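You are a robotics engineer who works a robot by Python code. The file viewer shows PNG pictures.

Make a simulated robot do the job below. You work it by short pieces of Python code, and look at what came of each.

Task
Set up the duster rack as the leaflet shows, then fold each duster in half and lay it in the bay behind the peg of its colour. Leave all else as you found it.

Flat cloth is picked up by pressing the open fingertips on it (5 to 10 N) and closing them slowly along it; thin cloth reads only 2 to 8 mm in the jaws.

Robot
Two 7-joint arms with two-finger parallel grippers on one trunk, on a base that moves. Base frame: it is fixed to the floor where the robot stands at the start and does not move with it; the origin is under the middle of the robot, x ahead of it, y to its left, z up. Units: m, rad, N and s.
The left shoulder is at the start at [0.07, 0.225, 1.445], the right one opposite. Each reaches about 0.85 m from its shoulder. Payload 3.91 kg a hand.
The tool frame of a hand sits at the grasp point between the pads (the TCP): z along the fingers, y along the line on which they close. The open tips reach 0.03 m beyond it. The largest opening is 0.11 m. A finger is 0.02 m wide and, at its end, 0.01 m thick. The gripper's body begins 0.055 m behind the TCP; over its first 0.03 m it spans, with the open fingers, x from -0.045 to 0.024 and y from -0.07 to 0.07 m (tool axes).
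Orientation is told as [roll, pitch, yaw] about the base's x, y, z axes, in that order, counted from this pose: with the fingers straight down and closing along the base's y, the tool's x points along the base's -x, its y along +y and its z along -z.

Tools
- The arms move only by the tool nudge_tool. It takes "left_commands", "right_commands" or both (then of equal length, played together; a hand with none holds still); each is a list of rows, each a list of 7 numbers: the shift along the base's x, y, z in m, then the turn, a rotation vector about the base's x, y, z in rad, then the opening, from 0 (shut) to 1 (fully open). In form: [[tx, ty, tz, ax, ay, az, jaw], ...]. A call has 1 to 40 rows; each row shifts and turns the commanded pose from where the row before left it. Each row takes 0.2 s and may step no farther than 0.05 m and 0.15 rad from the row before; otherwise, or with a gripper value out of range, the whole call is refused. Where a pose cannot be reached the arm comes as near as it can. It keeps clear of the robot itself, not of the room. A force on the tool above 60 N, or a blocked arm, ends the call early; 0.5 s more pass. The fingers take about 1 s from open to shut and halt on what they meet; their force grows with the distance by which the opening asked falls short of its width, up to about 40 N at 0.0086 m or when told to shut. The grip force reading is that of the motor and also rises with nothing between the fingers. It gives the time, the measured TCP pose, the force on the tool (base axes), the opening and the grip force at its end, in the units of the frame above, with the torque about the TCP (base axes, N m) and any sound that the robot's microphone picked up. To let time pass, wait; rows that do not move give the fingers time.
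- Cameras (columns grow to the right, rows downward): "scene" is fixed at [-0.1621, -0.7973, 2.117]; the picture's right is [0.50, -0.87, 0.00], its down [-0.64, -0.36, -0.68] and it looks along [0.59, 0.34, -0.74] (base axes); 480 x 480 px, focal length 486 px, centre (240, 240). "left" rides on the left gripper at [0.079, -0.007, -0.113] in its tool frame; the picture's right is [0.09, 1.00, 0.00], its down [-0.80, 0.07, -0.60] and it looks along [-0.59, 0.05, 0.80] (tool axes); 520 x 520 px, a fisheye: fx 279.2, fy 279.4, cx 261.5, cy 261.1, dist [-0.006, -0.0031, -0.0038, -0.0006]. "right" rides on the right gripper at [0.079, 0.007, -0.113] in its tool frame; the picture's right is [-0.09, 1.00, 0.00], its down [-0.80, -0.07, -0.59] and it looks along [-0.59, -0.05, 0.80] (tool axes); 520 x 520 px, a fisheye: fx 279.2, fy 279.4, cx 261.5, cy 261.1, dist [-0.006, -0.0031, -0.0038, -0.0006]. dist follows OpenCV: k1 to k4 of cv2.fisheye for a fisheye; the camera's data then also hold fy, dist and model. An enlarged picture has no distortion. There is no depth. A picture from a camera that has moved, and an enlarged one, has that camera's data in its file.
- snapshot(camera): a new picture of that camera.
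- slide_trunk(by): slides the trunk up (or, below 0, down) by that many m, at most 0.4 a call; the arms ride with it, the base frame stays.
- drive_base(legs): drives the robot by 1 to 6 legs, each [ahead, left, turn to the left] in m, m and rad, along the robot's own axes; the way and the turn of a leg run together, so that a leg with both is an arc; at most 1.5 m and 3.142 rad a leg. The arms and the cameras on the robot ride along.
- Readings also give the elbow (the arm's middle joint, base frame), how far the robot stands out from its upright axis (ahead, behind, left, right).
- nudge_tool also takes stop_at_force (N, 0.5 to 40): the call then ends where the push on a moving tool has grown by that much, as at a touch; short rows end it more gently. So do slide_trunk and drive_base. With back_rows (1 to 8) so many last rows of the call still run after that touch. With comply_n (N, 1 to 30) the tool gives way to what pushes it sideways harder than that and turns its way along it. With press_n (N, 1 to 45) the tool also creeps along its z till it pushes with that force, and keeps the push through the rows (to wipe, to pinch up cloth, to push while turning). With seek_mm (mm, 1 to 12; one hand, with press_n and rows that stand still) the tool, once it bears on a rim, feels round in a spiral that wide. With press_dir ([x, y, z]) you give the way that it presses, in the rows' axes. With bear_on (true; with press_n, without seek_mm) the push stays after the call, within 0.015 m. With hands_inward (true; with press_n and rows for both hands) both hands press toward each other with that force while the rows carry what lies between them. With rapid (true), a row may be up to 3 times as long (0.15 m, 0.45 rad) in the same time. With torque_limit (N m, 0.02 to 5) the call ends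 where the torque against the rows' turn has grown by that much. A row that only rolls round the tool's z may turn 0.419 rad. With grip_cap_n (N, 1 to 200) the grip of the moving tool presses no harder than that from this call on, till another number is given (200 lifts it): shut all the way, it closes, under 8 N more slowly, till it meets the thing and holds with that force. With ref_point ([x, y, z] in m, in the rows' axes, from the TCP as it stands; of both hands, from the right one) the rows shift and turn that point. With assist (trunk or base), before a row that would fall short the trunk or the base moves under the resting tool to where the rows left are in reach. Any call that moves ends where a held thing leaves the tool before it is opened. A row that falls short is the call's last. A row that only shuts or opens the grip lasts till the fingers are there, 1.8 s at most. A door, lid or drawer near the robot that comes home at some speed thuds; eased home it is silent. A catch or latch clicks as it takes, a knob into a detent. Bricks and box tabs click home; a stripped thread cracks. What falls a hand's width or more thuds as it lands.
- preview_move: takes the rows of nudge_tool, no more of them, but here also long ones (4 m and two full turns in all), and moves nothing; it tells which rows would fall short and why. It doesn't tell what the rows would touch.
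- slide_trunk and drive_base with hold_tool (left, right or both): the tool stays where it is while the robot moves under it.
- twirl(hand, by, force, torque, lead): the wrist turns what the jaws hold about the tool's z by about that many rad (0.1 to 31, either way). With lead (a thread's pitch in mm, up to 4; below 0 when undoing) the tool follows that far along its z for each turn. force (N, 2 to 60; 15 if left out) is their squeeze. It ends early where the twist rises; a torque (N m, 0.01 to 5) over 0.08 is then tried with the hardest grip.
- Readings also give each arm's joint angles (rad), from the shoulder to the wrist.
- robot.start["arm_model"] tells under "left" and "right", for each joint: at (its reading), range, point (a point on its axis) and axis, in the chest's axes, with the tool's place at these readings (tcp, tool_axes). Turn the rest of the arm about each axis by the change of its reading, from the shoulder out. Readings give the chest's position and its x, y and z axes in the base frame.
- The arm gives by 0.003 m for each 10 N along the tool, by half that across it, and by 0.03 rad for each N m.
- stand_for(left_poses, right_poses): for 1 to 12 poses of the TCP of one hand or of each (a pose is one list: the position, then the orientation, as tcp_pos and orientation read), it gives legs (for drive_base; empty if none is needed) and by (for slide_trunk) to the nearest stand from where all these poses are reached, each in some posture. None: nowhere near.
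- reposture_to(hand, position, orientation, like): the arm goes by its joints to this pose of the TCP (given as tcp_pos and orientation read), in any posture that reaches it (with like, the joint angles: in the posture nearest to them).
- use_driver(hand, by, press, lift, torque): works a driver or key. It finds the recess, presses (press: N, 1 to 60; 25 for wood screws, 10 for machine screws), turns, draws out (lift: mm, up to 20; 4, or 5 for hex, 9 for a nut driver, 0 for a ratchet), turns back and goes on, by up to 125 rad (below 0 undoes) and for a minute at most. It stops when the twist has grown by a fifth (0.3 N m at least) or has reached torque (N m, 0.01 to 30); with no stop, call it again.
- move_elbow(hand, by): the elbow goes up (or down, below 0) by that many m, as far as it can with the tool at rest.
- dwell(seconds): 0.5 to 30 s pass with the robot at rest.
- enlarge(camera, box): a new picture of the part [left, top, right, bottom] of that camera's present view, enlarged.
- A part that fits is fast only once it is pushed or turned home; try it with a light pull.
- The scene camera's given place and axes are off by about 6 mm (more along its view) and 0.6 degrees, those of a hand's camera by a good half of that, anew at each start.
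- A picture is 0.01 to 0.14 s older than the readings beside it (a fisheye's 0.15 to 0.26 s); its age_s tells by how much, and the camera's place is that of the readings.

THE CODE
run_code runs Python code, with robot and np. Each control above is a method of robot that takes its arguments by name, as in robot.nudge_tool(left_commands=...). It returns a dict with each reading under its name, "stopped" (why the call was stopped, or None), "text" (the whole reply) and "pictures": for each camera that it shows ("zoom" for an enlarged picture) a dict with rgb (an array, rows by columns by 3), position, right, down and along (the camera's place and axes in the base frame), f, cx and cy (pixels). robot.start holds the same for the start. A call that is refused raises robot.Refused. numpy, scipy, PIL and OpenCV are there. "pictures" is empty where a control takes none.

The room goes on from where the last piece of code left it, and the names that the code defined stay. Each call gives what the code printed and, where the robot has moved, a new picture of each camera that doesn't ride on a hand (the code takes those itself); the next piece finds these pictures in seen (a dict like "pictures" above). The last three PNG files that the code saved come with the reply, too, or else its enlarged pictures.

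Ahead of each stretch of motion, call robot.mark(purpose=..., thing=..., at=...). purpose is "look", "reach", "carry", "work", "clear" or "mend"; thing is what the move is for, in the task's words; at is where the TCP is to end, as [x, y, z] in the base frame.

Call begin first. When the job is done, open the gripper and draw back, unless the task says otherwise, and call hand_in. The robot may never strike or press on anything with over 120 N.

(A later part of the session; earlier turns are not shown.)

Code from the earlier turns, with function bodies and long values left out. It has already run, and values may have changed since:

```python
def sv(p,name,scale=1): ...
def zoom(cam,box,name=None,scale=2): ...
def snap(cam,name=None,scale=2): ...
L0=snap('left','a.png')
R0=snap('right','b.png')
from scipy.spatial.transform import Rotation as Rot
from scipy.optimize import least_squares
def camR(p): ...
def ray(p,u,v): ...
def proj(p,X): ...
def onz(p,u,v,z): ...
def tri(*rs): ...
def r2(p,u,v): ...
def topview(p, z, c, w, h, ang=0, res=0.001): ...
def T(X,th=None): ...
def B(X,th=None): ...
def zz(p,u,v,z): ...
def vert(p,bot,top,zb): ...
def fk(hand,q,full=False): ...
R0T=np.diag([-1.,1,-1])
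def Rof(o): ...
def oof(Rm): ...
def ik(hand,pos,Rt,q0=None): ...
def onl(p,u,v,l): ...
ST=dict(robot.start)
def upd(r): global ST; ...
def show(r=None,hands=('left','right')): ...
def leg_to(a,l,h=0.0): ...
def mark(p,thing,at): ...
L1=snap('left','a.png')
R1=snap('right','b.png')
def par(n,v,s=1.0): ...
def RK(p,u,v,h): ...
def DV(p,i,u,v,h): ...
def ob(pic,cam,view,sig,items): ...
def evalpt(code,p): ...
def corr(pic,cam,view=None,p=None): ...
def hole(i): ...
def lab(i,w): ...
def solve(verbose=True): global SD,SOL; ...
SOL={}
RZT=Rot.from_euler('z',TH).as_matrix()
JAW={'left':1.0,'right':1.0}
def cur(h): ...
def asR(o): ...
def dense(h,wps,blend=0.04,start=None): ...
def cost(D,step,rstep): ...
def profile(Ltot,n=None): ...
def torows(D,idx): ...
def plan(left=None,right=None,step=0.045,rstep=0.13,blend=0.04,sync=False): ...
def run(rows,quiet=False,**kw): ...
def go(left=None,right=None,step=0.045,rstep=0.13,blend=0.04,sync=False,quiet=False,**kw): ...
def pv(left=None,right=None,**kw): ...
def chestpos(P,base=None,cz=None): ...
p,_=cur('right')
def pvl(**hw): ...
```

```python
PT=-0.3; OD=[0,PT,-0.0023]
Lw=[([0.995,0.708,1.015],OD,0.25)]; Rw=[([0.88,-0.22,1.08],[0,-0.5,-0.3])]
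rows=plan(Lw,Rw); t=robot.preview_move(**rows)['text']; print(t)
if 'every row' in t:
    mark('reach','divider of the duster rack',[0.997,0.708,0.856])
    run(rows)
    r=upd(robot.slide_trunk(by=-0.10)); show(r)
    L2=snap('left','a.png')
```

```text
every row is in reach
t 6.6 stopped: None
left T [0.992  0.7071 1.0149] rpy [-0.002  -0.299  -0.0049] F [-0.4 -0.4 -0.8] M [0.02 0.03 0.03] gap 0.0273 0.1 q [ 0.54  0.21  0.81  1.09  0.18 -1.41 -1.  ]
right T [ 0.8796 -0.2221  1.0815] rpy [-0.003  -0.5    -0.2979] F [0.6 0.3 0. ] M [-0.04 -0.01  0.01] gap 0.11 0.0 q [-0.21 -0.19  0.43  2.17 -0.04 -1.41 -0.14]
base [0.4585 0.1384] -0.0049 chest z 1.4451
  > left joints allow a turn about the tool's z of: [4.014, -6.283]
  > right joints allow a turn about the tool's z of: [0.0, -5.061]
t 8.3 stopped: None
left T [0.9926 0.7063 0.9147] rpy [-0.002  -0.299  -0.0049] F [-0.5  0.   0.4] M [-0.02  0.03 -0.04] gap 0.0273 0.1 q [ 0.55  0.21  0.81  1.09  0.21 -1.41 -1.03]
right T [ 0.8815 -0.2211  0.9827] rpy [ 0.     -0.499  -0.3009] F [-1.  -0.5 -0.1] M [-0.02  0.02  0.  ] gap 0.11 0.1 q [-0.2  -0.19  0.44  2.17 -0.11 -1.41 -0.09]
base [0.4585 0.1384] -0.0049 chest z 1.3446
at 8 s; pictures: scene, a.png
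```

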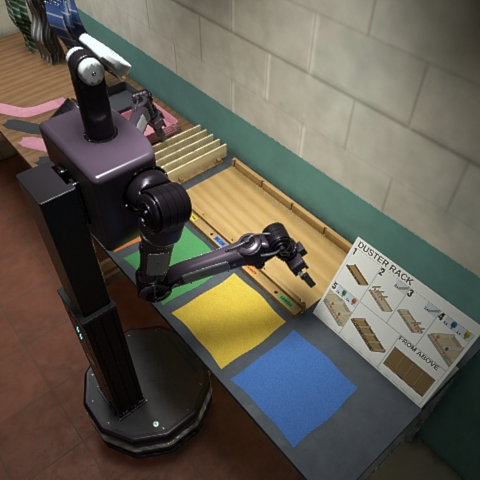

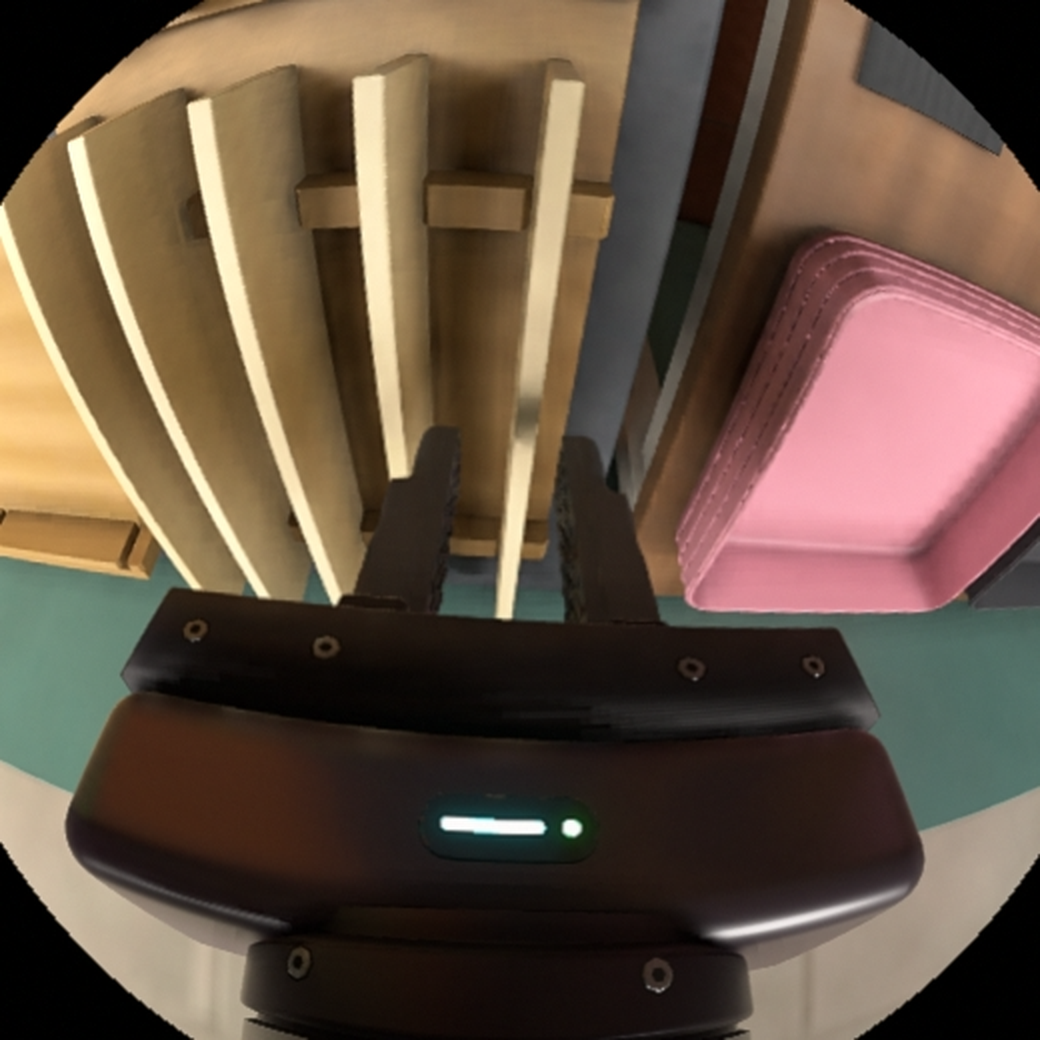

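```python
LA=zoom('left',[170,10,320,160],'a.png')
LB=zoom('left',[195,195,315,315],'b.png')
LC=zoom('left',[0,220,110,330],'c.png')
def pp(pic,e,cam='left',view=None): return (proj(corr(pic,cam,view),B(evalpt(e,SOL)))*2).round(0)
for e in ('D(1,0,0,dh)','D(2,0,0,dh)','D(1,0,-dt/2,0)'): print(e,pp(LA,e))
for e in ('R(Hi,2*P+sw,hf)','R(Hi,2*P-sw,hf)','R(Hs+tr,W,hr)','R(Hi,P+sw,hf)'): print(e,pp(LC,e))
```

```text
D(1,0,0,dh) [725. 341.]
D(2,0,0,dh) [209. 276.]
D(1,0,-dt/2,0) [680. 254.]
R(Hi,2*P+sw,hf) [777. 417.]
R(Hi,2*P-sw,hf) [742. 415.]
R(Hs+tr,W,hr) [792. 568.]
R(Hi,P+sw,hf) [112. 373.]
at 8 s; pictures: a.png, b.png, c.png
```

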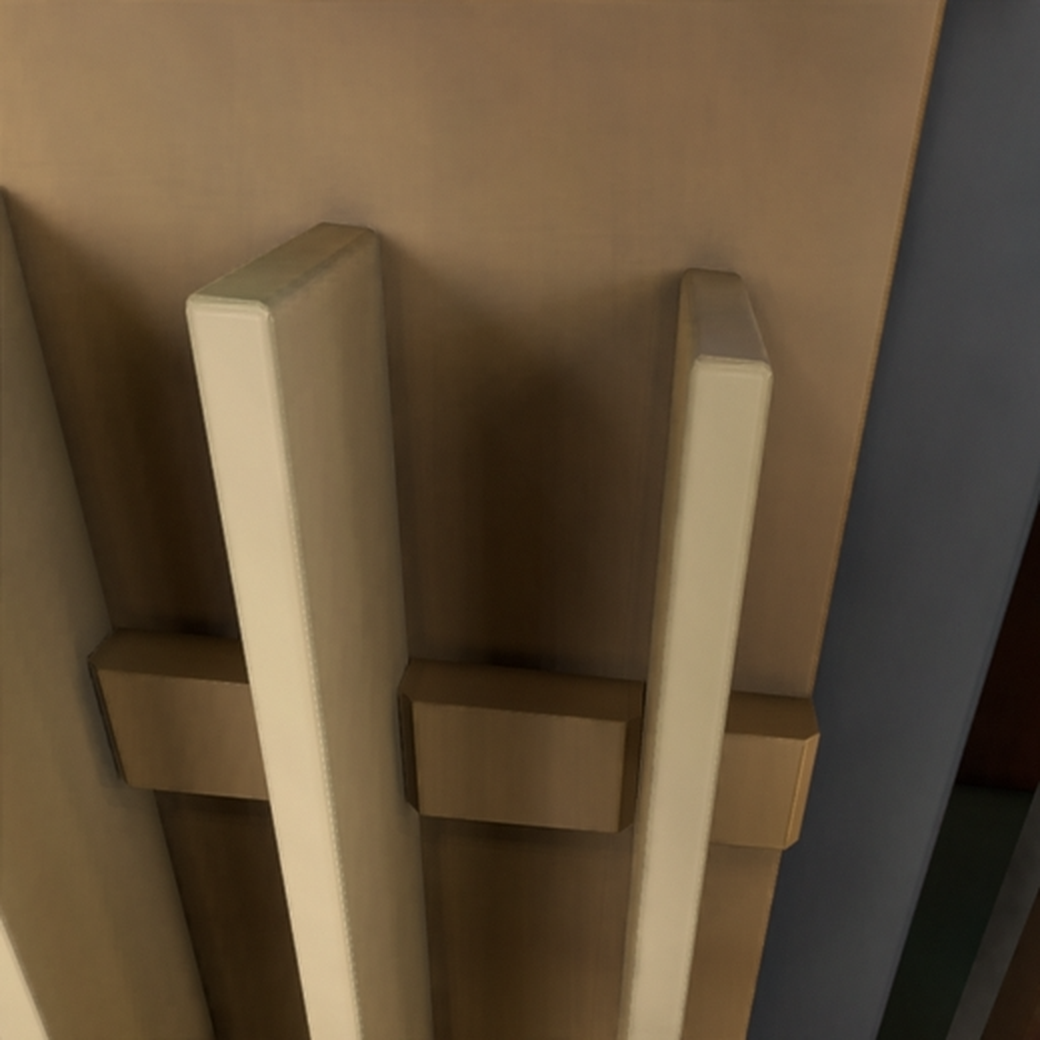

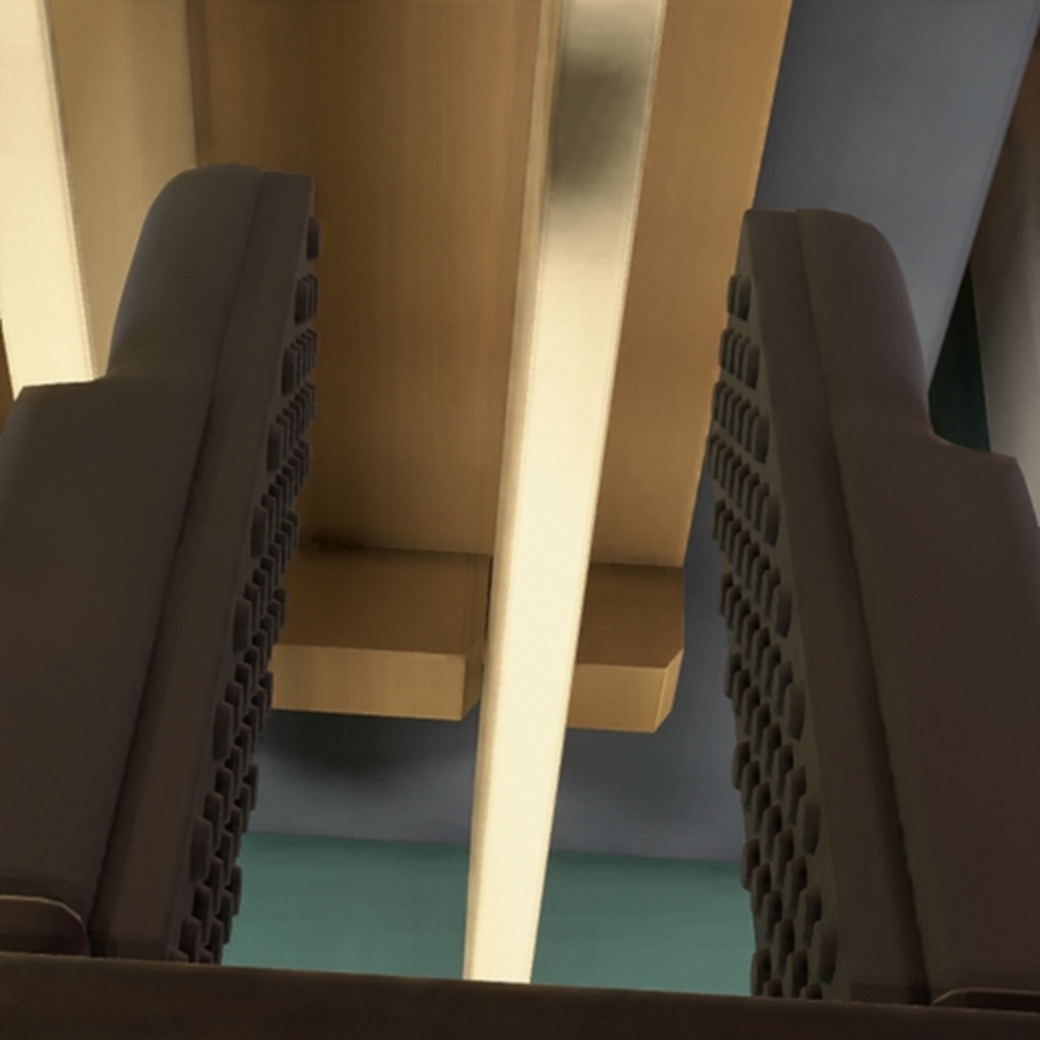

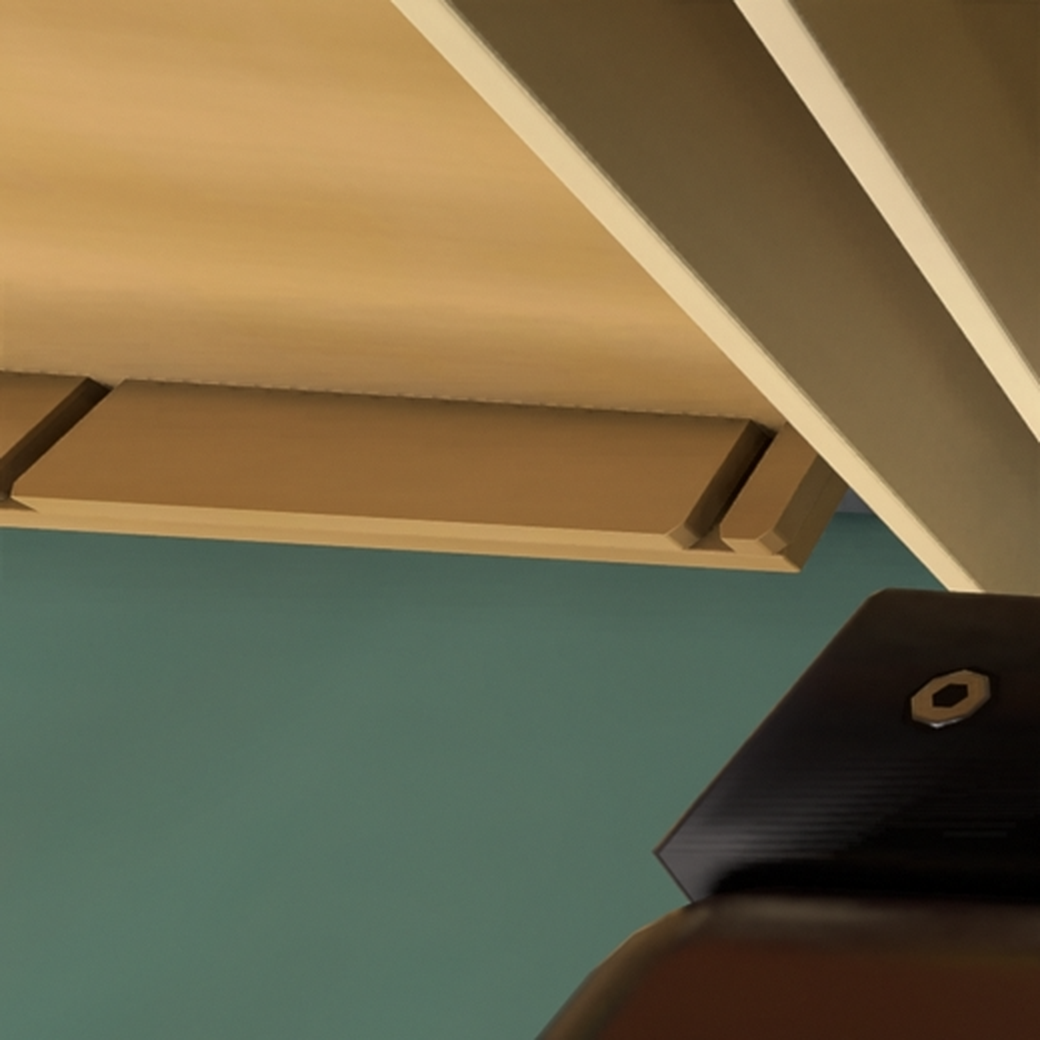

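```python
def mount(h):
    s=1 if h=='left' else -1; ph=0.0884; ti=np.arcsin(0.5945)
    right=np.array([s*np.sin(ph),np.cos(ph),0]); e=np.array([-np.cos(ph),s*np.sin(ph),0])
    along=e*np.sin(ti)+np.array([0,0,np.cos(ti)]); down=np.cross(along,right)
    return np.array([0.079,-s*0.007,-0.113]),np.stack([right,down,along],1)
def toolof(pic,h):
    t,Rm=mount(h); U,_,Vt=np.linalg.svd(camR(pic)); Rt=(U@Vt)@Rm.T
    return pic['position']-Rt@t,Rt
for n,pic,h in (('L0',L0,'left'),('L1',L1,'left'),('L2',L2,'left'),('LA',LA,'left'),('R0',R0,'right'),('R1',R1,'right')):
    p,Rt=toolof(pic,h); print(n,p,T(p),oof(RZT.T@Rt),oof(Rt))
def toolpic(pic,h):
    # same picture, but posed in the (T-rotated) tool frame so that tool points can be observed
    t,Rm=mount(h); q=dict(pic); q['position']=B(t); q['right'],q['down'],q['along']=B(Rm.T); return q
for n,v,s in (('fx',0.008,0.003),('fy',0.0145,0.001),('fz',0.03,0.001),('gx',0.01,0.003),('gz',-0.03,0.02),('gy',0.0145,0.001)): par(n,v,s)
def evalpt(code,p):
    env=dict(p); env.update(R=lambda u,v,h:RK(p,u,v,h),D=lambda i,u,v,h:DV(p,i,u,v,h),C=lambda k:np.array([p[k+'a'],p[k+'l'],p['zt']+0.002]),
      F=lambda k:np.array([p[k+'a'],p[k+'l'],p[k+'z']]),V=lambda *a:np.array(a))
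    return eval(code,env)
ob(toolpic(LB,'left'),'left',None,1.5,[('V(fx,-fy,fz)',(315,176)),('V(fx,fy,fz)',(748,210)),('V(gx,-gy,gz)',(165,960)),('V(gx,gy,gz)',(838,998))])
ob(LA,'left','L2',1.5,[('D(1,0,0,dh)',(733,360)),('D(2,0,0,dh)',(230,297)),('D(1,0,0,0)',(711,270)),('D(2,0,0,0)',(349,225)),('D(1,0,dt/2,dh)',(772,363)),('D(2,0,-dt/2,dh)',(186,296))])
ob(L2,'left','L2',1.0,[('D(3,0,0,dh)',(199,101)),('D(4,0,0,dh)',(76,141))])
ob(LC,'left','L2',1.5,[('R(Hi,2*P+sw,hf)',(785,423)),('R(Hi,2*P-sw,hf)',(750,420)),('R(Hs+tr,W,hr)',(801,572)),('R(Hi,P+sw,hf)',(126,379)),('R(Hi,P-sw,hf)',(85,377))])
solve()
```

```text
L0 [0.524  0.3206 1.0106] [0.3827 0.4805 1.0106] [ 0.0002 -0.0007  0.3487] [ 0.0002 -0.0007 -0.0004]
L1 [1.0784 0.0946 1.0117] [0.981  0.4577 1.0117] [ 0.0007  0.0006 -0.0057] [ 0.0007  0.0006 -0.3548]
L2 [1.1747 0.3243 0.9155] [0.9929 0.7065 0.9155] [-0.0032 -0.3    -0.0029] [-0.0032 -0.3    -0.352 ]
LA [1.1747 0.3243 0.9155] [0.9929 0.7065 0.9155] [-0.0032 -0.3    -0.0029] [-0.0032 -0.3    -0.352 ]
R0 [ 0.3712 -0.0682  1.0375] [0.3722 0.0629 1.0375] [0.0016 0.0007 0.3482] [ 0.0016  0.0007 -0.0009]
R1 [ 0.7986 -0.2162  1.0392] [0.8244 0.07   1.0392] [-0.0009  0.001  -0.0056] [-0.0009  0.001  -0.3547]
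rms 0.4478818616194669
  out None R(Hi,P+sw,hr-ch) [554. 549.] [0.2 2.5]
ra=1.0283(1.7) rl=0.0956(1.0) ryaw=-0.0028(1.9) zt=0.7916(2.0) Hi=0.1458(0.3) Hs=0.1535(0.4) hf=0.0094(0.7) hr=0.0462(0.6) hl=0.0286(0.3) Lf=0.1954(0.5) W=0.3613(0.7) hu=-0.1799(0.4) hv=0.0001(0.3) sw=0.0046(0.1) ch=0.0025(0.2) tr=0.0090(0.3) lu1=-0.1905(0.4) lu2=-0.1689(0.4) lv1=-0.0200(0.2) lv2=-0.0758(0.3) Ld=0.3045(0.9) dh=0.0597(0.5) dt=0.0073(0.3) sf=0.0102(0.7) syaw=-0.0023(2.4) P=0.1718(0.3) da1=0.8977(1.9) dl1=0.7116(0.8) da2=0.8976(1.8) dl2=0.6661(0.7) da3=0.8975(1.8) dl3=0.6201(0.7) da4=0.8973(1.7) dl4=0.5741(0.6) da5=0.8971(1.7) dl5=0.5282(0.6) scenep0=0.0036(3.4) scener0=-0.0004(1.5) scenep1=-0.0010(3.2) scener1=0.0100(1.8) scenep2=-0.0000(3.6) scener2=-0.0025(1.7) leftp0=0.0039(0.2) leftr0=0.0085(1.8) leftp1=-0.0023(1.5) leftr1=0.0001(1.6) leftp2=-0.0018(1.9) leftr2=0.0042(1.8) rightp0=0.0005(1.4) rightr0=-0.0010(4.0) rightp1=0.0026(1.9) rightr1=0.0021(2.2) rightp2=-0.0003(1.9) rightr2=-0.0006(2.1) L1p0=0.0001(0.6) L1r0=0.0007(1.3) L1p1=0.0002(0.6) L1r1=0.0004(1.2) L1p2=-0.0000(0.6) L1r2=0.0002(1.2) R1p0=-0.0001(0.7) R1r0=0.0001(1.4) R1p1=0.0000(0.7) R1r1=-0.0001(1.4) R1p2=-0.0000(0.8) R1r2=0.0002(1.4) L0p0=0.0002(0.8) L0r0=-0.0002(1.4) L0p1=0.0001(0.7) L0r1=0.0004(1.4) L0p2=0.0001(0.8) L0r2=-0.0002(1.4) R0p0=0.0001(0.8) R0r0=-0.0002(1.4) R0p1=0.0002(0.8) R0r1=0.0003(1.4) R0p2=-0.0000(0.8) R0r2=-0.0003(1.4) fx=0.0103(1.7) fy=0.0147(0.2) fz=0.0300(1.0) gx=0.0080(2.3) gz=-0.0409(2.7) gy=0.0147(0.5) L2p0=-0.0003(0.7) L2r0=0.0002(1.3) L2p1=-0.0005(0.7) L2r1=-0.0003(1.2) L2p2=-0.0003(0.7) L2r2=0.0009(1.3)
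at 8 s; pictures: none, as the robot has not moved
```

```python
EST={}
def meas(h): return T(ST[h+'_tcp_pos']), RZT.T@Rof(ST[h+'_orientation'])
def fuse(h,pose,g):
    p,Rr=EST[h]; dp=pose[0]-p; dr=Rot.from_matrix(pose[1]@Rr.T).as_rotvec()
    if np.linalg.norm(dp)>0.005 or np.linalg.norm(dr)>0.02: g=1.0
    EST[h]=(p+g*dp,Rot.from_rotvec(g*dr).as_matrix()@Rr)
def reset():
    for h in ('left','right'): EST[h]=meas(h)
def cur(h): return EST[h]
reset(); pc=toolof(L2,'left'); fuse('left',(T(pc[0]),RZT.T@pc[1]),0.5)
def run(rows,quiet=False,**kw):
    r=upd(robot.nudge_tool(**rows,**kw))
    for h in ('left','right'):
        if h+'_commands' in rows:
            JAW[h]=rows[h+'_commands'][-1][6]; p,Rr=EST[h]
            for w in rows[h+'_commands']: p=p+T(w[:3]); Rr=Rot.from_rotvec(T(w[3:6])).as_matrix()@Rr
            EST[h]=(p,Rr); m=meas(h)
            if not quiet: print(h,'meas-cmd mm',((m[0]-p)*1000).round(1),'mrad',(Rot.from_matrix(m[1]@Rr.T).as_rotvec()*1000).round(0))
            fuse(h,m,1.0 if (r['stopped'] or 'press_n' in kw or 'comply_n' in kw) else 0.25)
    if not quiet: show(r,[h for h in ('left','right') if h+'_commands' in rows])
    return r
def still(j,n=1): return [[0,0,0,0,0,0,float(j)] for _ in range(n)]
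def cat(*rs):
    out={}
    for r in rs:
        for k,v in r.items(): out[k]=out.get(k,[])+v
    return out
GA=0.10; GZ=0.852
g=evalpt(f'D(1,{GA},0,0)',SOL); g[2]=GZ; print(g)
mark('reach','divider of the duster rack',g)
rows=plan(left=[(g+[0,0,0.03],OD,0.25),(g,OD,0.25)],step=0.025,blend=0.015)
rows['left_commands']+=still(0)
run(rows)
L3=snap('left','a.png'); LA3=zoom('left',[200,0,360,160],'b.png'); LB3=zoom('left',[195,195,315,315],'c.png')
```

```text
[0.9977 0.7113 0.852 ]
left meas-cmd mm [0.3 0.6 1.2] mrad [0. 8. 3.]
t 10.6 stopped: None
left T [0.998  0.712  0.8532] rpy [ 0.     -0.292   0.0011] F [-0.8  0.  -0.7] M [-0.03 -0.01  0.03] gap 0.0073 39.6 q [ 0.59  0.26  0.85  0.83  0.15 -1.21 -1.02]
base [0.4585 0.1384] -0.0049 chest z 1.3446
  > left joints allow a turn about the tool's z of: [5.061, -5.934]
at 11 s; pictures: scene, a.png, b.png, c.png
```

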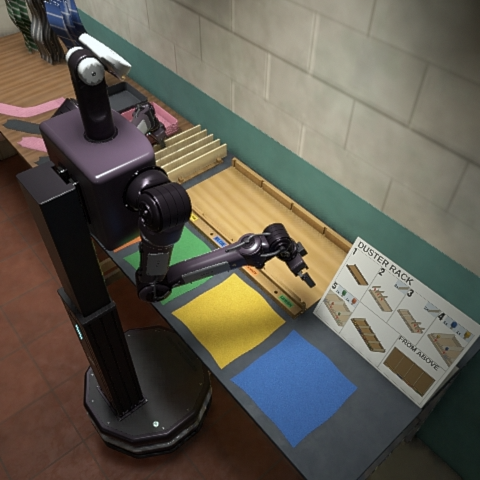

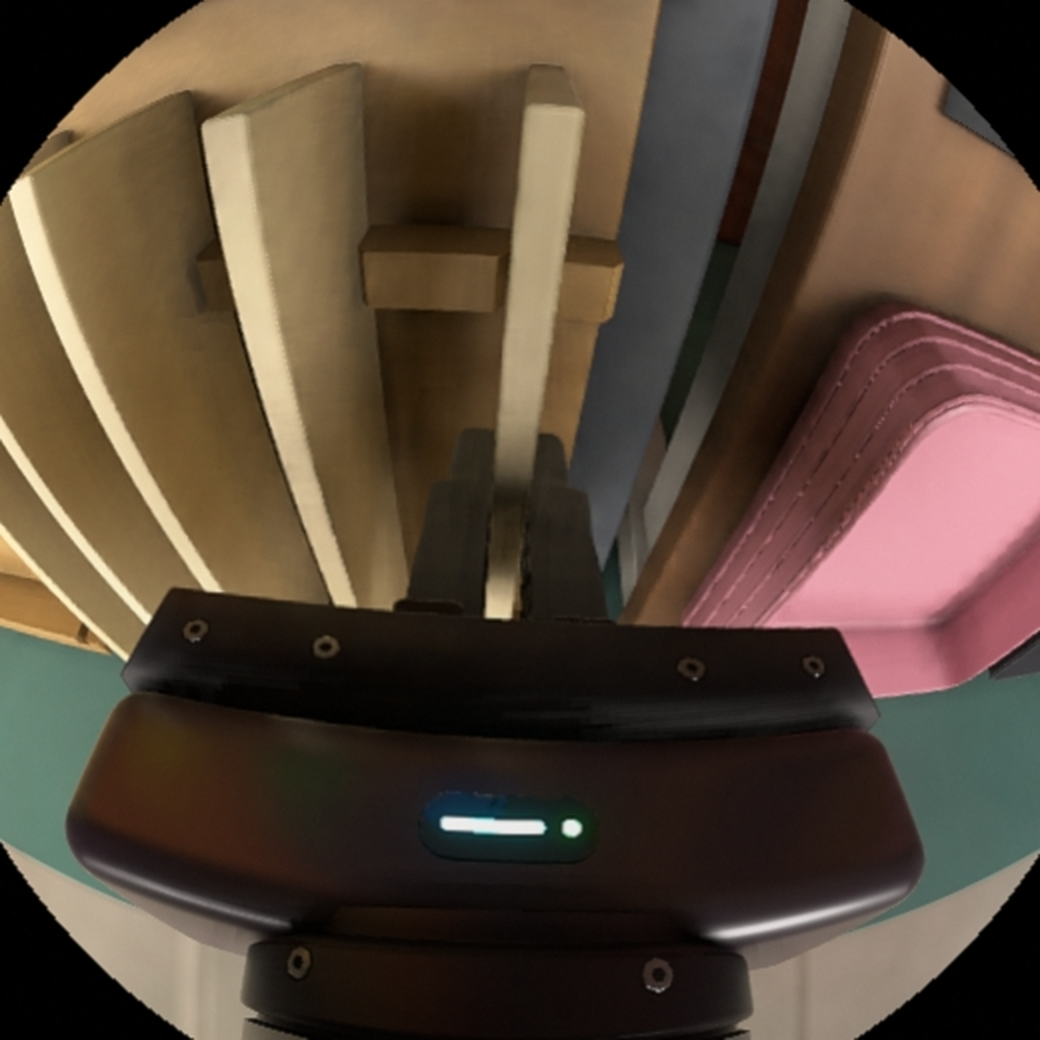

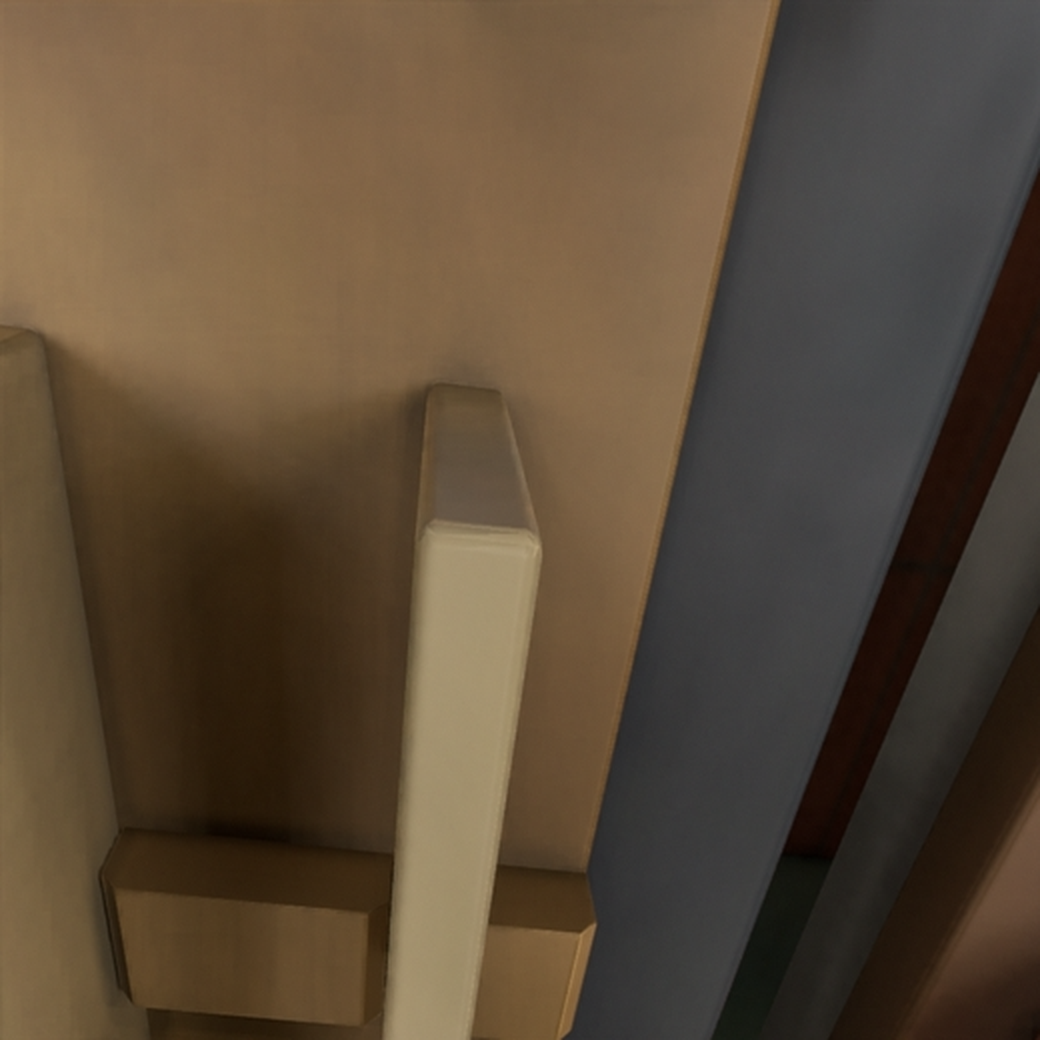

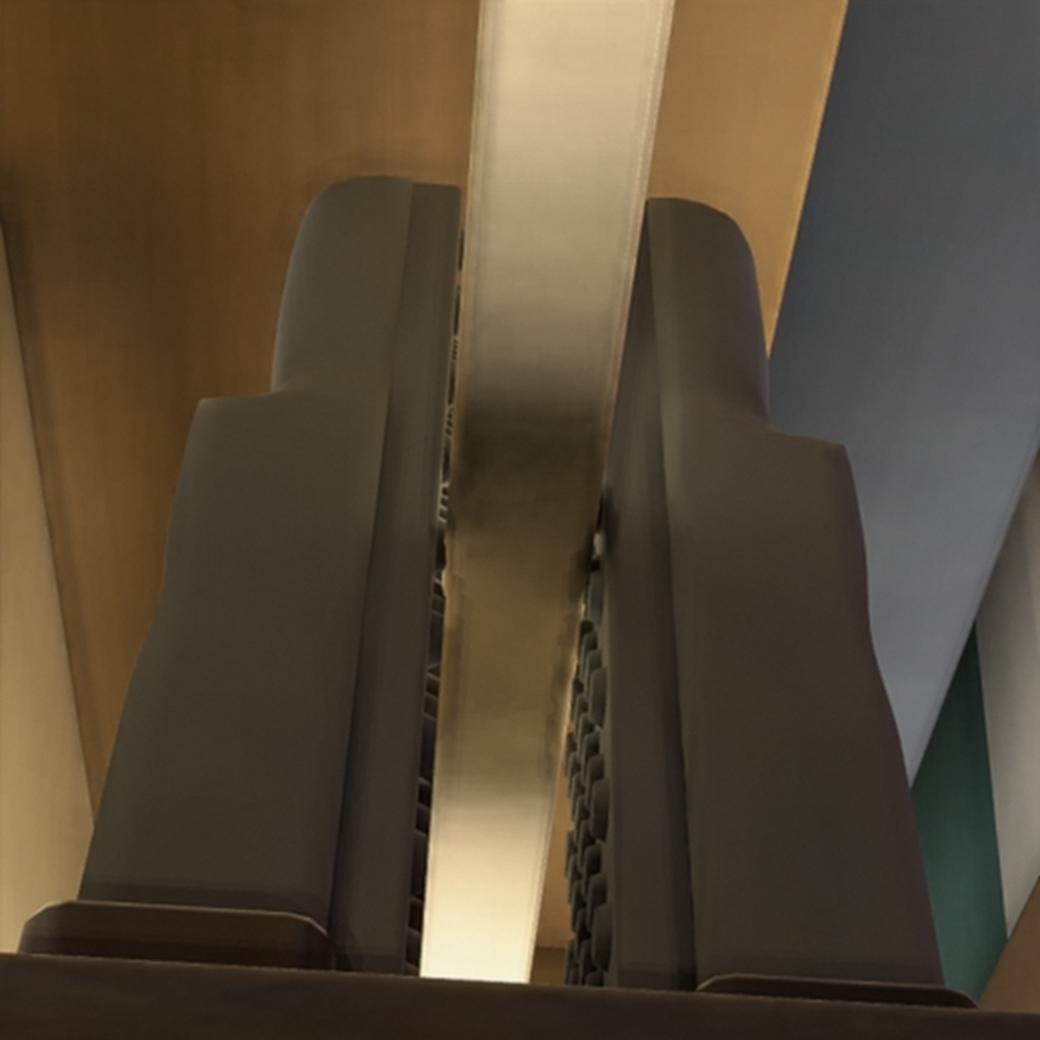

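```python
def slotpose(k,z):
    X=evalpt(f'R(-Ld/2+{GA},({3-k})*P,0)',SOL); X[2]=z; return X
s=slotpose(1,0.897); print(s)
p,_=cur('left')
W=[([p[0],p[1],0.937],OD,0),([s[0],s[1]+0.02,0.937],OD,0),(s,OD,0)]
rows=plan(left=W,blend=[0.014,0.03],step=0.04); t=robot.preview_move(**rows)['text']; print(t)
if 'every row' in t:
    mark('carry','divider of the duster rack',slotpose(1,0.851))
    run(rows)
    L4=snap('left','a.png'); LA4=zoom('left',[200,0,360,160],'b.png'); SZ=zoom('scene',[190,130,270,210],'c.png')
```

```text
[0.9771 0.4393 0.897 ]
every row is in reach
left meas-cmd mm [-0.8  2.2 -0.8] mrad [ 1. -0.  3.]
t 14.2 stopped: None
left T [0.9763 0.4414 0.8962] rpy [ 0.001  -0.3     0.0001] F [ 0.9  0.1 -0.7] M [-0.02  0.1   0.01] gap 0.0073 40.3 q [ 0.12 -0.12  0.22  1.63  0.49 -1.4  -0.71]
base [0.4585 0.1384] -0.0049 chest z 1.3462
  > left joints allow a turn about the tool's z of: [4.712, -0.524]
at 14 s; pictures: scene, a.png, b.png, c.png
```

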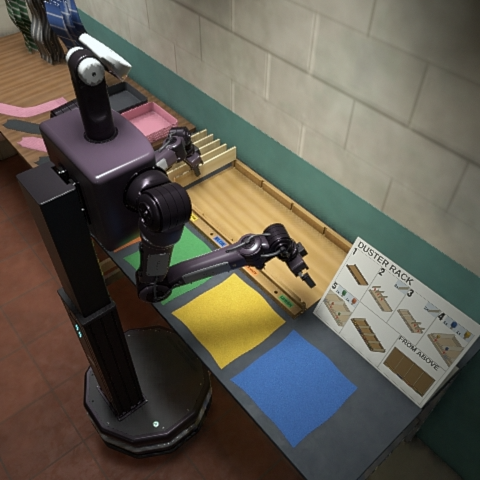

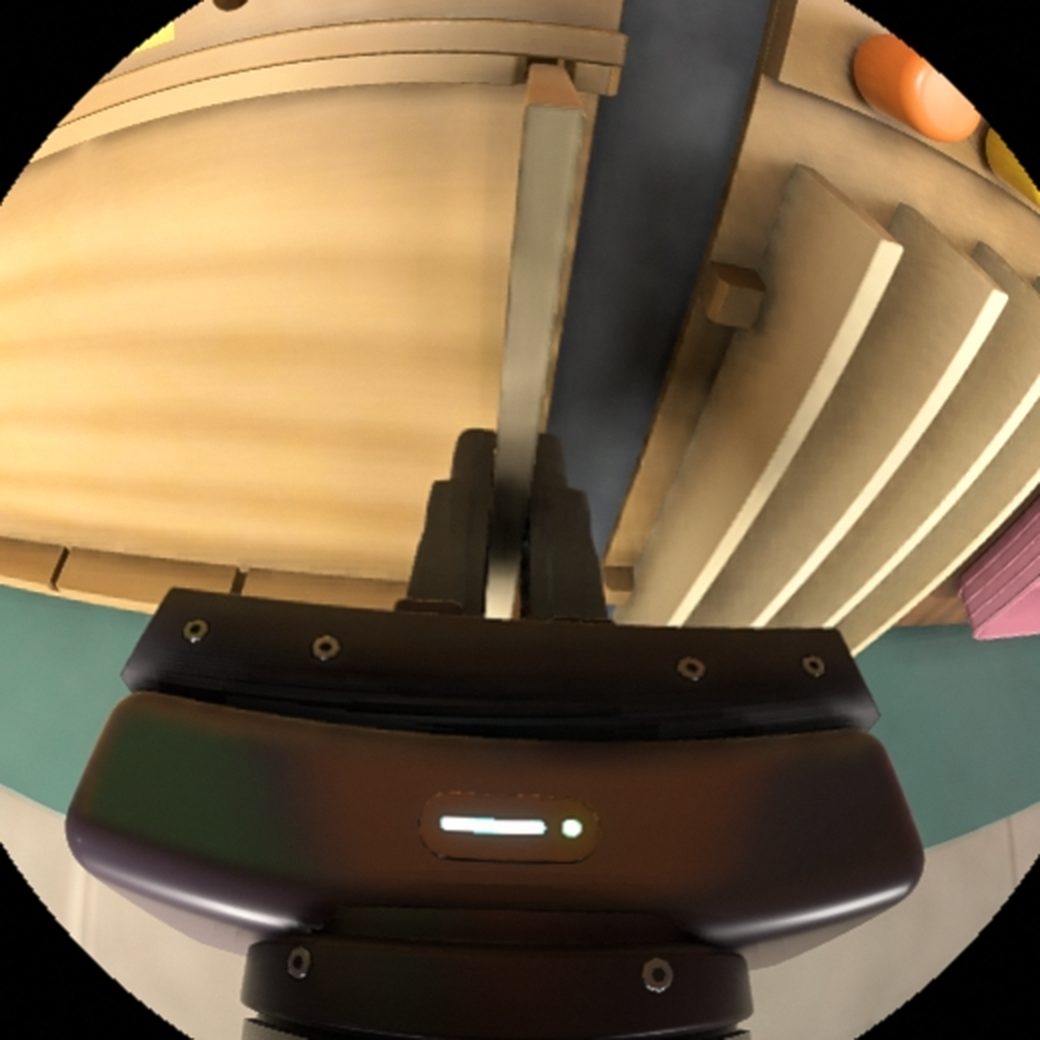

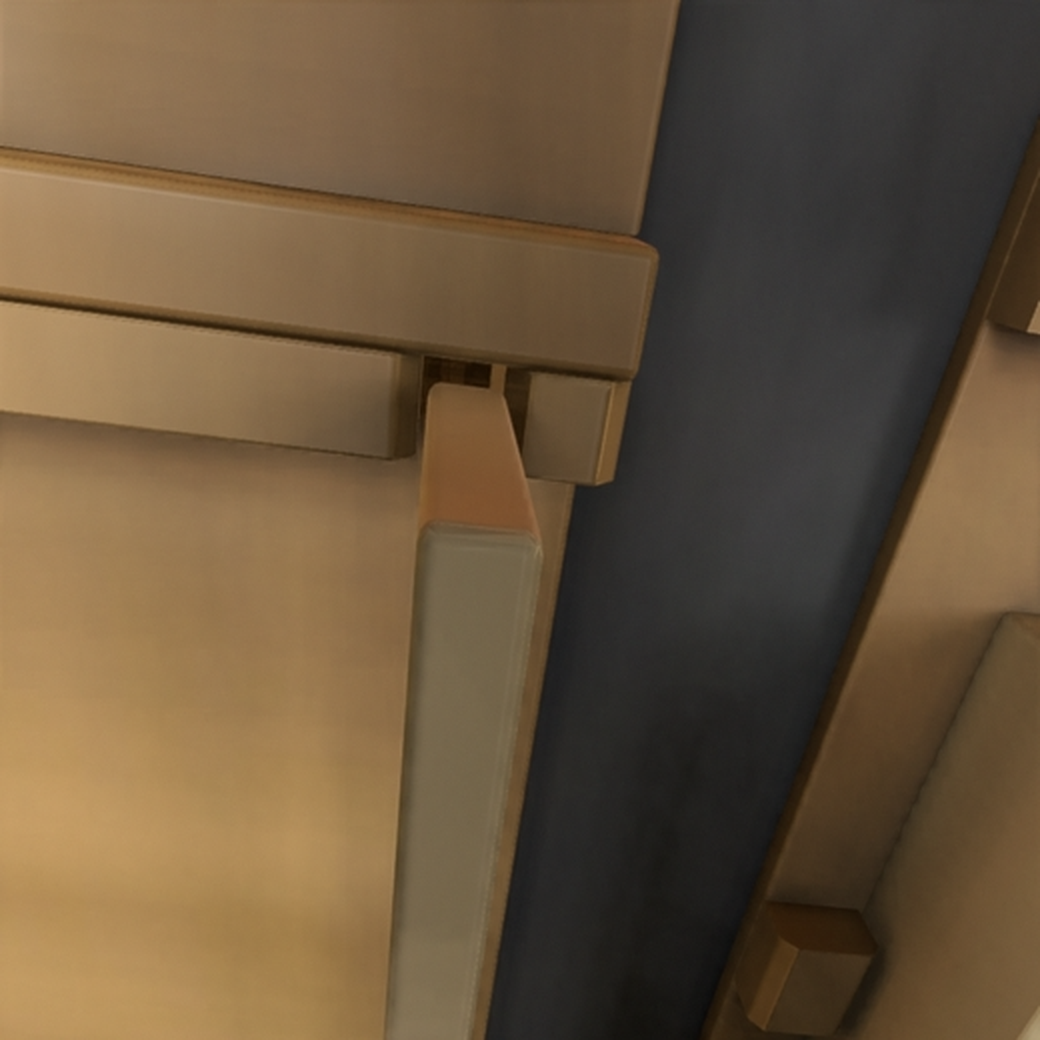

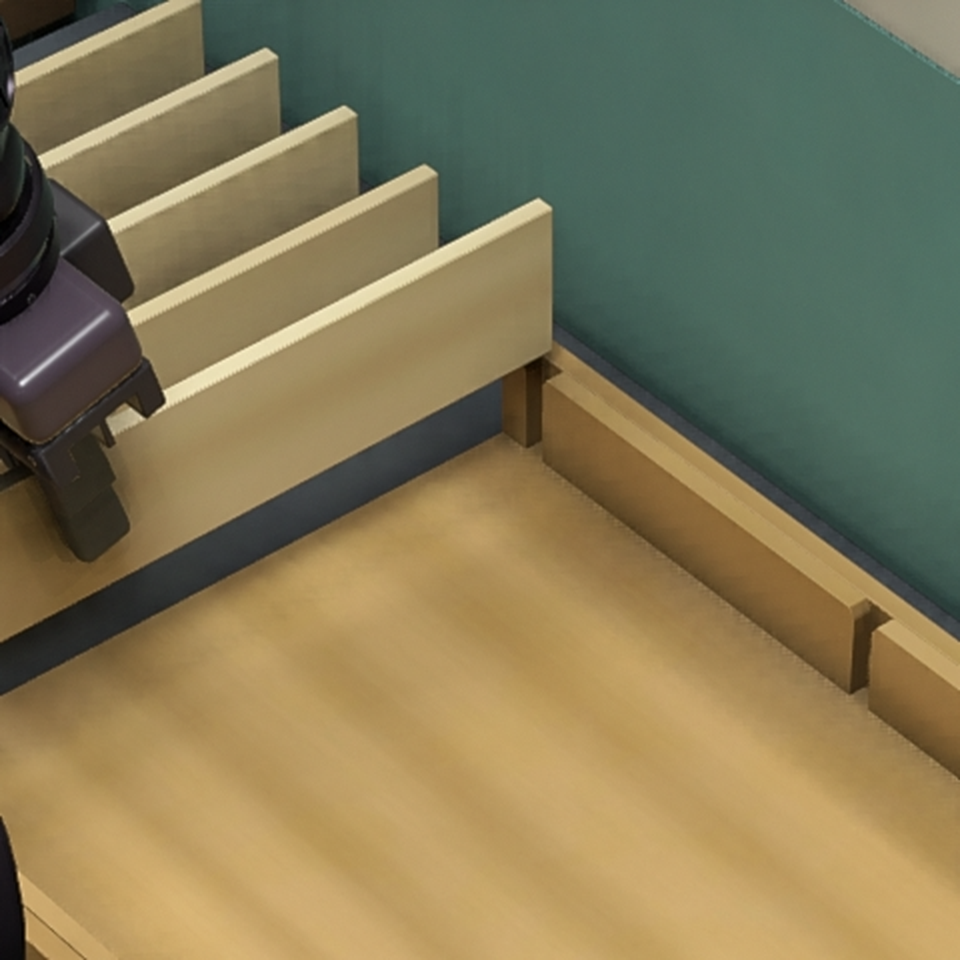

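```python
ob(LA4,'left','L4',1.5,[('R(-Hi,2*P-sw-ch,hr)',(390,458)),('R(-Hs,2*P-sw-ch,hr)',(396,351)),('R(-Hs,2*P+sw+ch,hr)',(529,374)),('R(-Hi,2*P+sw+ch,hr)',(523,477)),('R(-Hs-tr,W,hr)',(660,249))])
ob(L4,'left','L4',1.0,[('D(5,0,0,dh)',(895,244)),('D(4,0,0,dh)',(1000,293)),('R(Hi,P+sw,hf)',(247,568)),('R(Hi,sw,hf)',(73,549))])
ob(LA3,'left','L3',1.5,[('D(1,0,0,dh)',(482,527)),('D(1,0,0,0)',(466,386))])
ob(L3,'left','L3',1.0,[('D(2,0,0,dh)',(224,118)),('D(2,0,0,0)',(346,64)),('D(3,0,0,dh)',(20,181))])
solve()
def held(pic,view,ft,fb,sz=None,bt=None,bb=None):
    # pose of the held divider in the rack frame, from its near end (left camera) and far end (scene)
    c=corr(pic,'left',view); p=SOL; zh=cur('left')[0][2]-GZ+p['sf']
    def P(x,u,v,h):
        return B(RK(p,*(np.array([x[0],x[1],x[2]])+Rot.from_euler('xyz',[x[3],x[4],x[5]]).apply([u,v,h]))))
    L=p['Ld']/2; H=p['dh']; dt=p['dt']
    def f(x):
        r=[proj(c,P(x,-L,0,H))-np.array(ft)/2,proj(c,P(x,-L,0,0))-np.array(fb)/2,[(x[2]-zh)/0.0015,x[3]/0.005,x[4]/0.005,x[5]/0.01]]
        if sz is not None:
            cs=corr(sz,'scene'); r+=[proj(cs,P(x,L,0,H))-np.array(bt)/2,proj(cs,P(x,L,-dt/2,0))-np.array(bb)/2]
        return np.concatenate(r)
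    v0=cur('left')[0][1]-p['rl']; s=least_squares(f,[0,v0,zh,0,0,0],x_scale=0.001); x=s.x
    k=round(x[1]/p['P']); print('du,dv,h mm',np.round([x[0]*1e3,(x[1]-k*p['P'])*1e3,x[2]*1e3],1),'rpy mrad',(x[3:]*1e3).round(1),'res',s.fun.round(1))
    return np.array([x[0],x[1]-k*p['P'],x[2]]),x[3:]
e=held(LA4,'L4',(484,526),(466,383),SZ,(545,202),(553,350))
```

```text
rms 0.4657562329327137
  out None R(Hi,P+sw,hr-ch) [554. 549.] [0.3 2.4]
ra=1.0290(1.6) rl=0.0955(0.9) ryaw=-0.0030(1.7) zt=0.7918(1.8) Hi=0.1458(0.3) Hs=0.1535(0.3) hf=0.0096(0.6) hr=0.0464(0.6) hl=0.0286(0.3) Lf=0.1954(0.4) W=0.3612(0.7) hu=-0.1799(0.4) hv=0.0001(0.3) sw=0.0046(0.1) ch=0.0025(0.1) tr=0.0090(0.2) lu1=-0.1905(0.4) lu2=-0.1689(0.4) lv1=-0.0200(0.2) lv2=-0.0758(0.3) Ld=0.3046(0.8) dh=0.0596(0.5) dt=0.0074(0.3) sf=0.0103(0.7) syaw=-0.0021(2.2) P=0.1718(0.3) da1=0.8982(1.7) dl1=0.7114(0.6) da2=0.8981(1.7) dl2=0.6659(0.5) da3=0.8981(1.7) dl3=0.6200(0.5) da4=0.8980(1.6) dl4=0.5740(0.5) da5=0.8977(1.6) dl5=0.5282(0.5) scenep0=0.0033(3.3) scener0=-0.0001(1.5) scenep1=-0.0011(3.1) scener1=0.0104(1.7) scenep2=0.0002(3.4) scener2=-0.0027(1.6) leftp0=0.0039(0.2) leftr0=0.0080(1.6) leftp1=-0.0018(1.4) leftr1=0.0005(1.5) leftp2=-0.0022(1.8) leftr2=0.0044(1.6) rightp0=0.0006(1.3) rightr0=-0.0014(4.0) rightp1=0.0030(1.8) rightr1=0.0020(2.1) rightp2=-0.0001(1.8) rightr2=-0.0005(2.1) L1p0=0.0001(0.5) L1r0=0.0007(1.3) L1p1=0.0002(0.6) L1r1=-0.0001(1.1) L1p2=0.0005(0.6) L1r2=0.0001(1.1) R1p0=-0.0001(0.7) R1r0=0.0001(1.4) R1p1=0.0000(0.7) R1r1=-0.0001(1.4) R1p2=0.0000(0.8) R1r2=0.0002(1.4) L0p0=0.0001(0.8) L0r0=-0.0001(1.4) L0p1=0.0001(0.7) L0r1=0.0003(1.4) L0p2=0.0001(0.8) L0r2=-0.0002(1.4) R0p0=0.0001(0.8) R0r0=-0.0002(1.4) R0p1=0.0002(0.8) R0r1=0.0003(1.4) R0p2=-0.0000(0.8) R0r2=-0.0003(1.4) fx=0.0097(1.6) fy=0.0148(0.2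) fz=0.0299(1.0) gx=0.0075(2.3) gz=-0.0413(2.6) gy=0.0148(0.5) L2p0=-0.0005(0.5) L2r0=0.0001(1.3) L2p1=-0.0004(0.5) L2r1=-0.0002(1.2) L2p2=0.0002(0.5) L2r2=0.0008(1.2) L4p0=-0.0002(0.5) L4r0=0.0001(1.4) L4p1=0.0001(0.6) L4r1=0.0006(1.3) L4p2=-0.0009(0.5) L4r2=-0.0001(1.3) L3p0=0.0004(0.5) L3r0=-0.0001(1.4) L3p1=-0.0001(0.5) L3r1=0.0001(1.4) L3p2=-0.0002(0.5) L3r2=0.0004(1.4)
du,dv,h mm [-0.6  0.7 54.6] rpy mrad [-2.4 -3.3  3.2] res [-0.1  0.2  0.2 -0.3 -0.3 -0.5 -0.7  0.3  0.3  0.9 -0.1 -1. ]
at 14 s; pictures: none, as the robot has not moved
```

```python
def lower(e,extra=0.003,F=8):
    p,Rr=cur('left'); d,rv=e
    Rn=Rot.from_rotvec([0,0,-rv[2]]).as_matrix()@Rr
    q=p+np.array([-d[0],-d[1]+rv[2]*(SOL['Ld']/2-GA),0]); zend=p[2]-(d[2]-SOL['hf'])-extra
    rows=plan(left=[(q+[0,0,-0.004],Rn,0),([q[0],q[1],zend],Rn,0)],step=0.006,blend=0.002)
    return run(rows,stop_at_force=F)
mark('work','divider of the duster rack',slotpose(1,0.851))
r=lower(e)
SZ=zoom('scene',[190,130,270,210],'c.png'); LA5=zoom('left',[200,0,360,160],'b.png')
```

```text
left meas-cmd mm [0.3 0.  3.2] mrad [1. 5. 1.]
t 17.0 stopped: stopped in row 10 (left hand): the force on the tool changed by as much as was asked; the commanded pose now lies on the row's line, as far along as the tool got
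left T [0.9778 0.4393 0.852 ] rpy [ 0.001  -0.295  -0.0039] F [-0.9  0.4  0.3] M [-0.03 -0.01 -0.02] gap 0.0073 40.2 q [ 0.13 -0.18  0.3   1.51  0.42 -1.28 -0.72]
base [0.4585 0.1384] -0.0049 chest z 1.3462
  > left joints allow a turn about the tool's z of: [4.712, 0.0]
  > stopped in row 10 (left hand): the force on the tool changed by as much as was asked; the commanded pose now lies on the row's line, as far along as the tool got
at 17 s; pictures: scene, c.png, b.png
```

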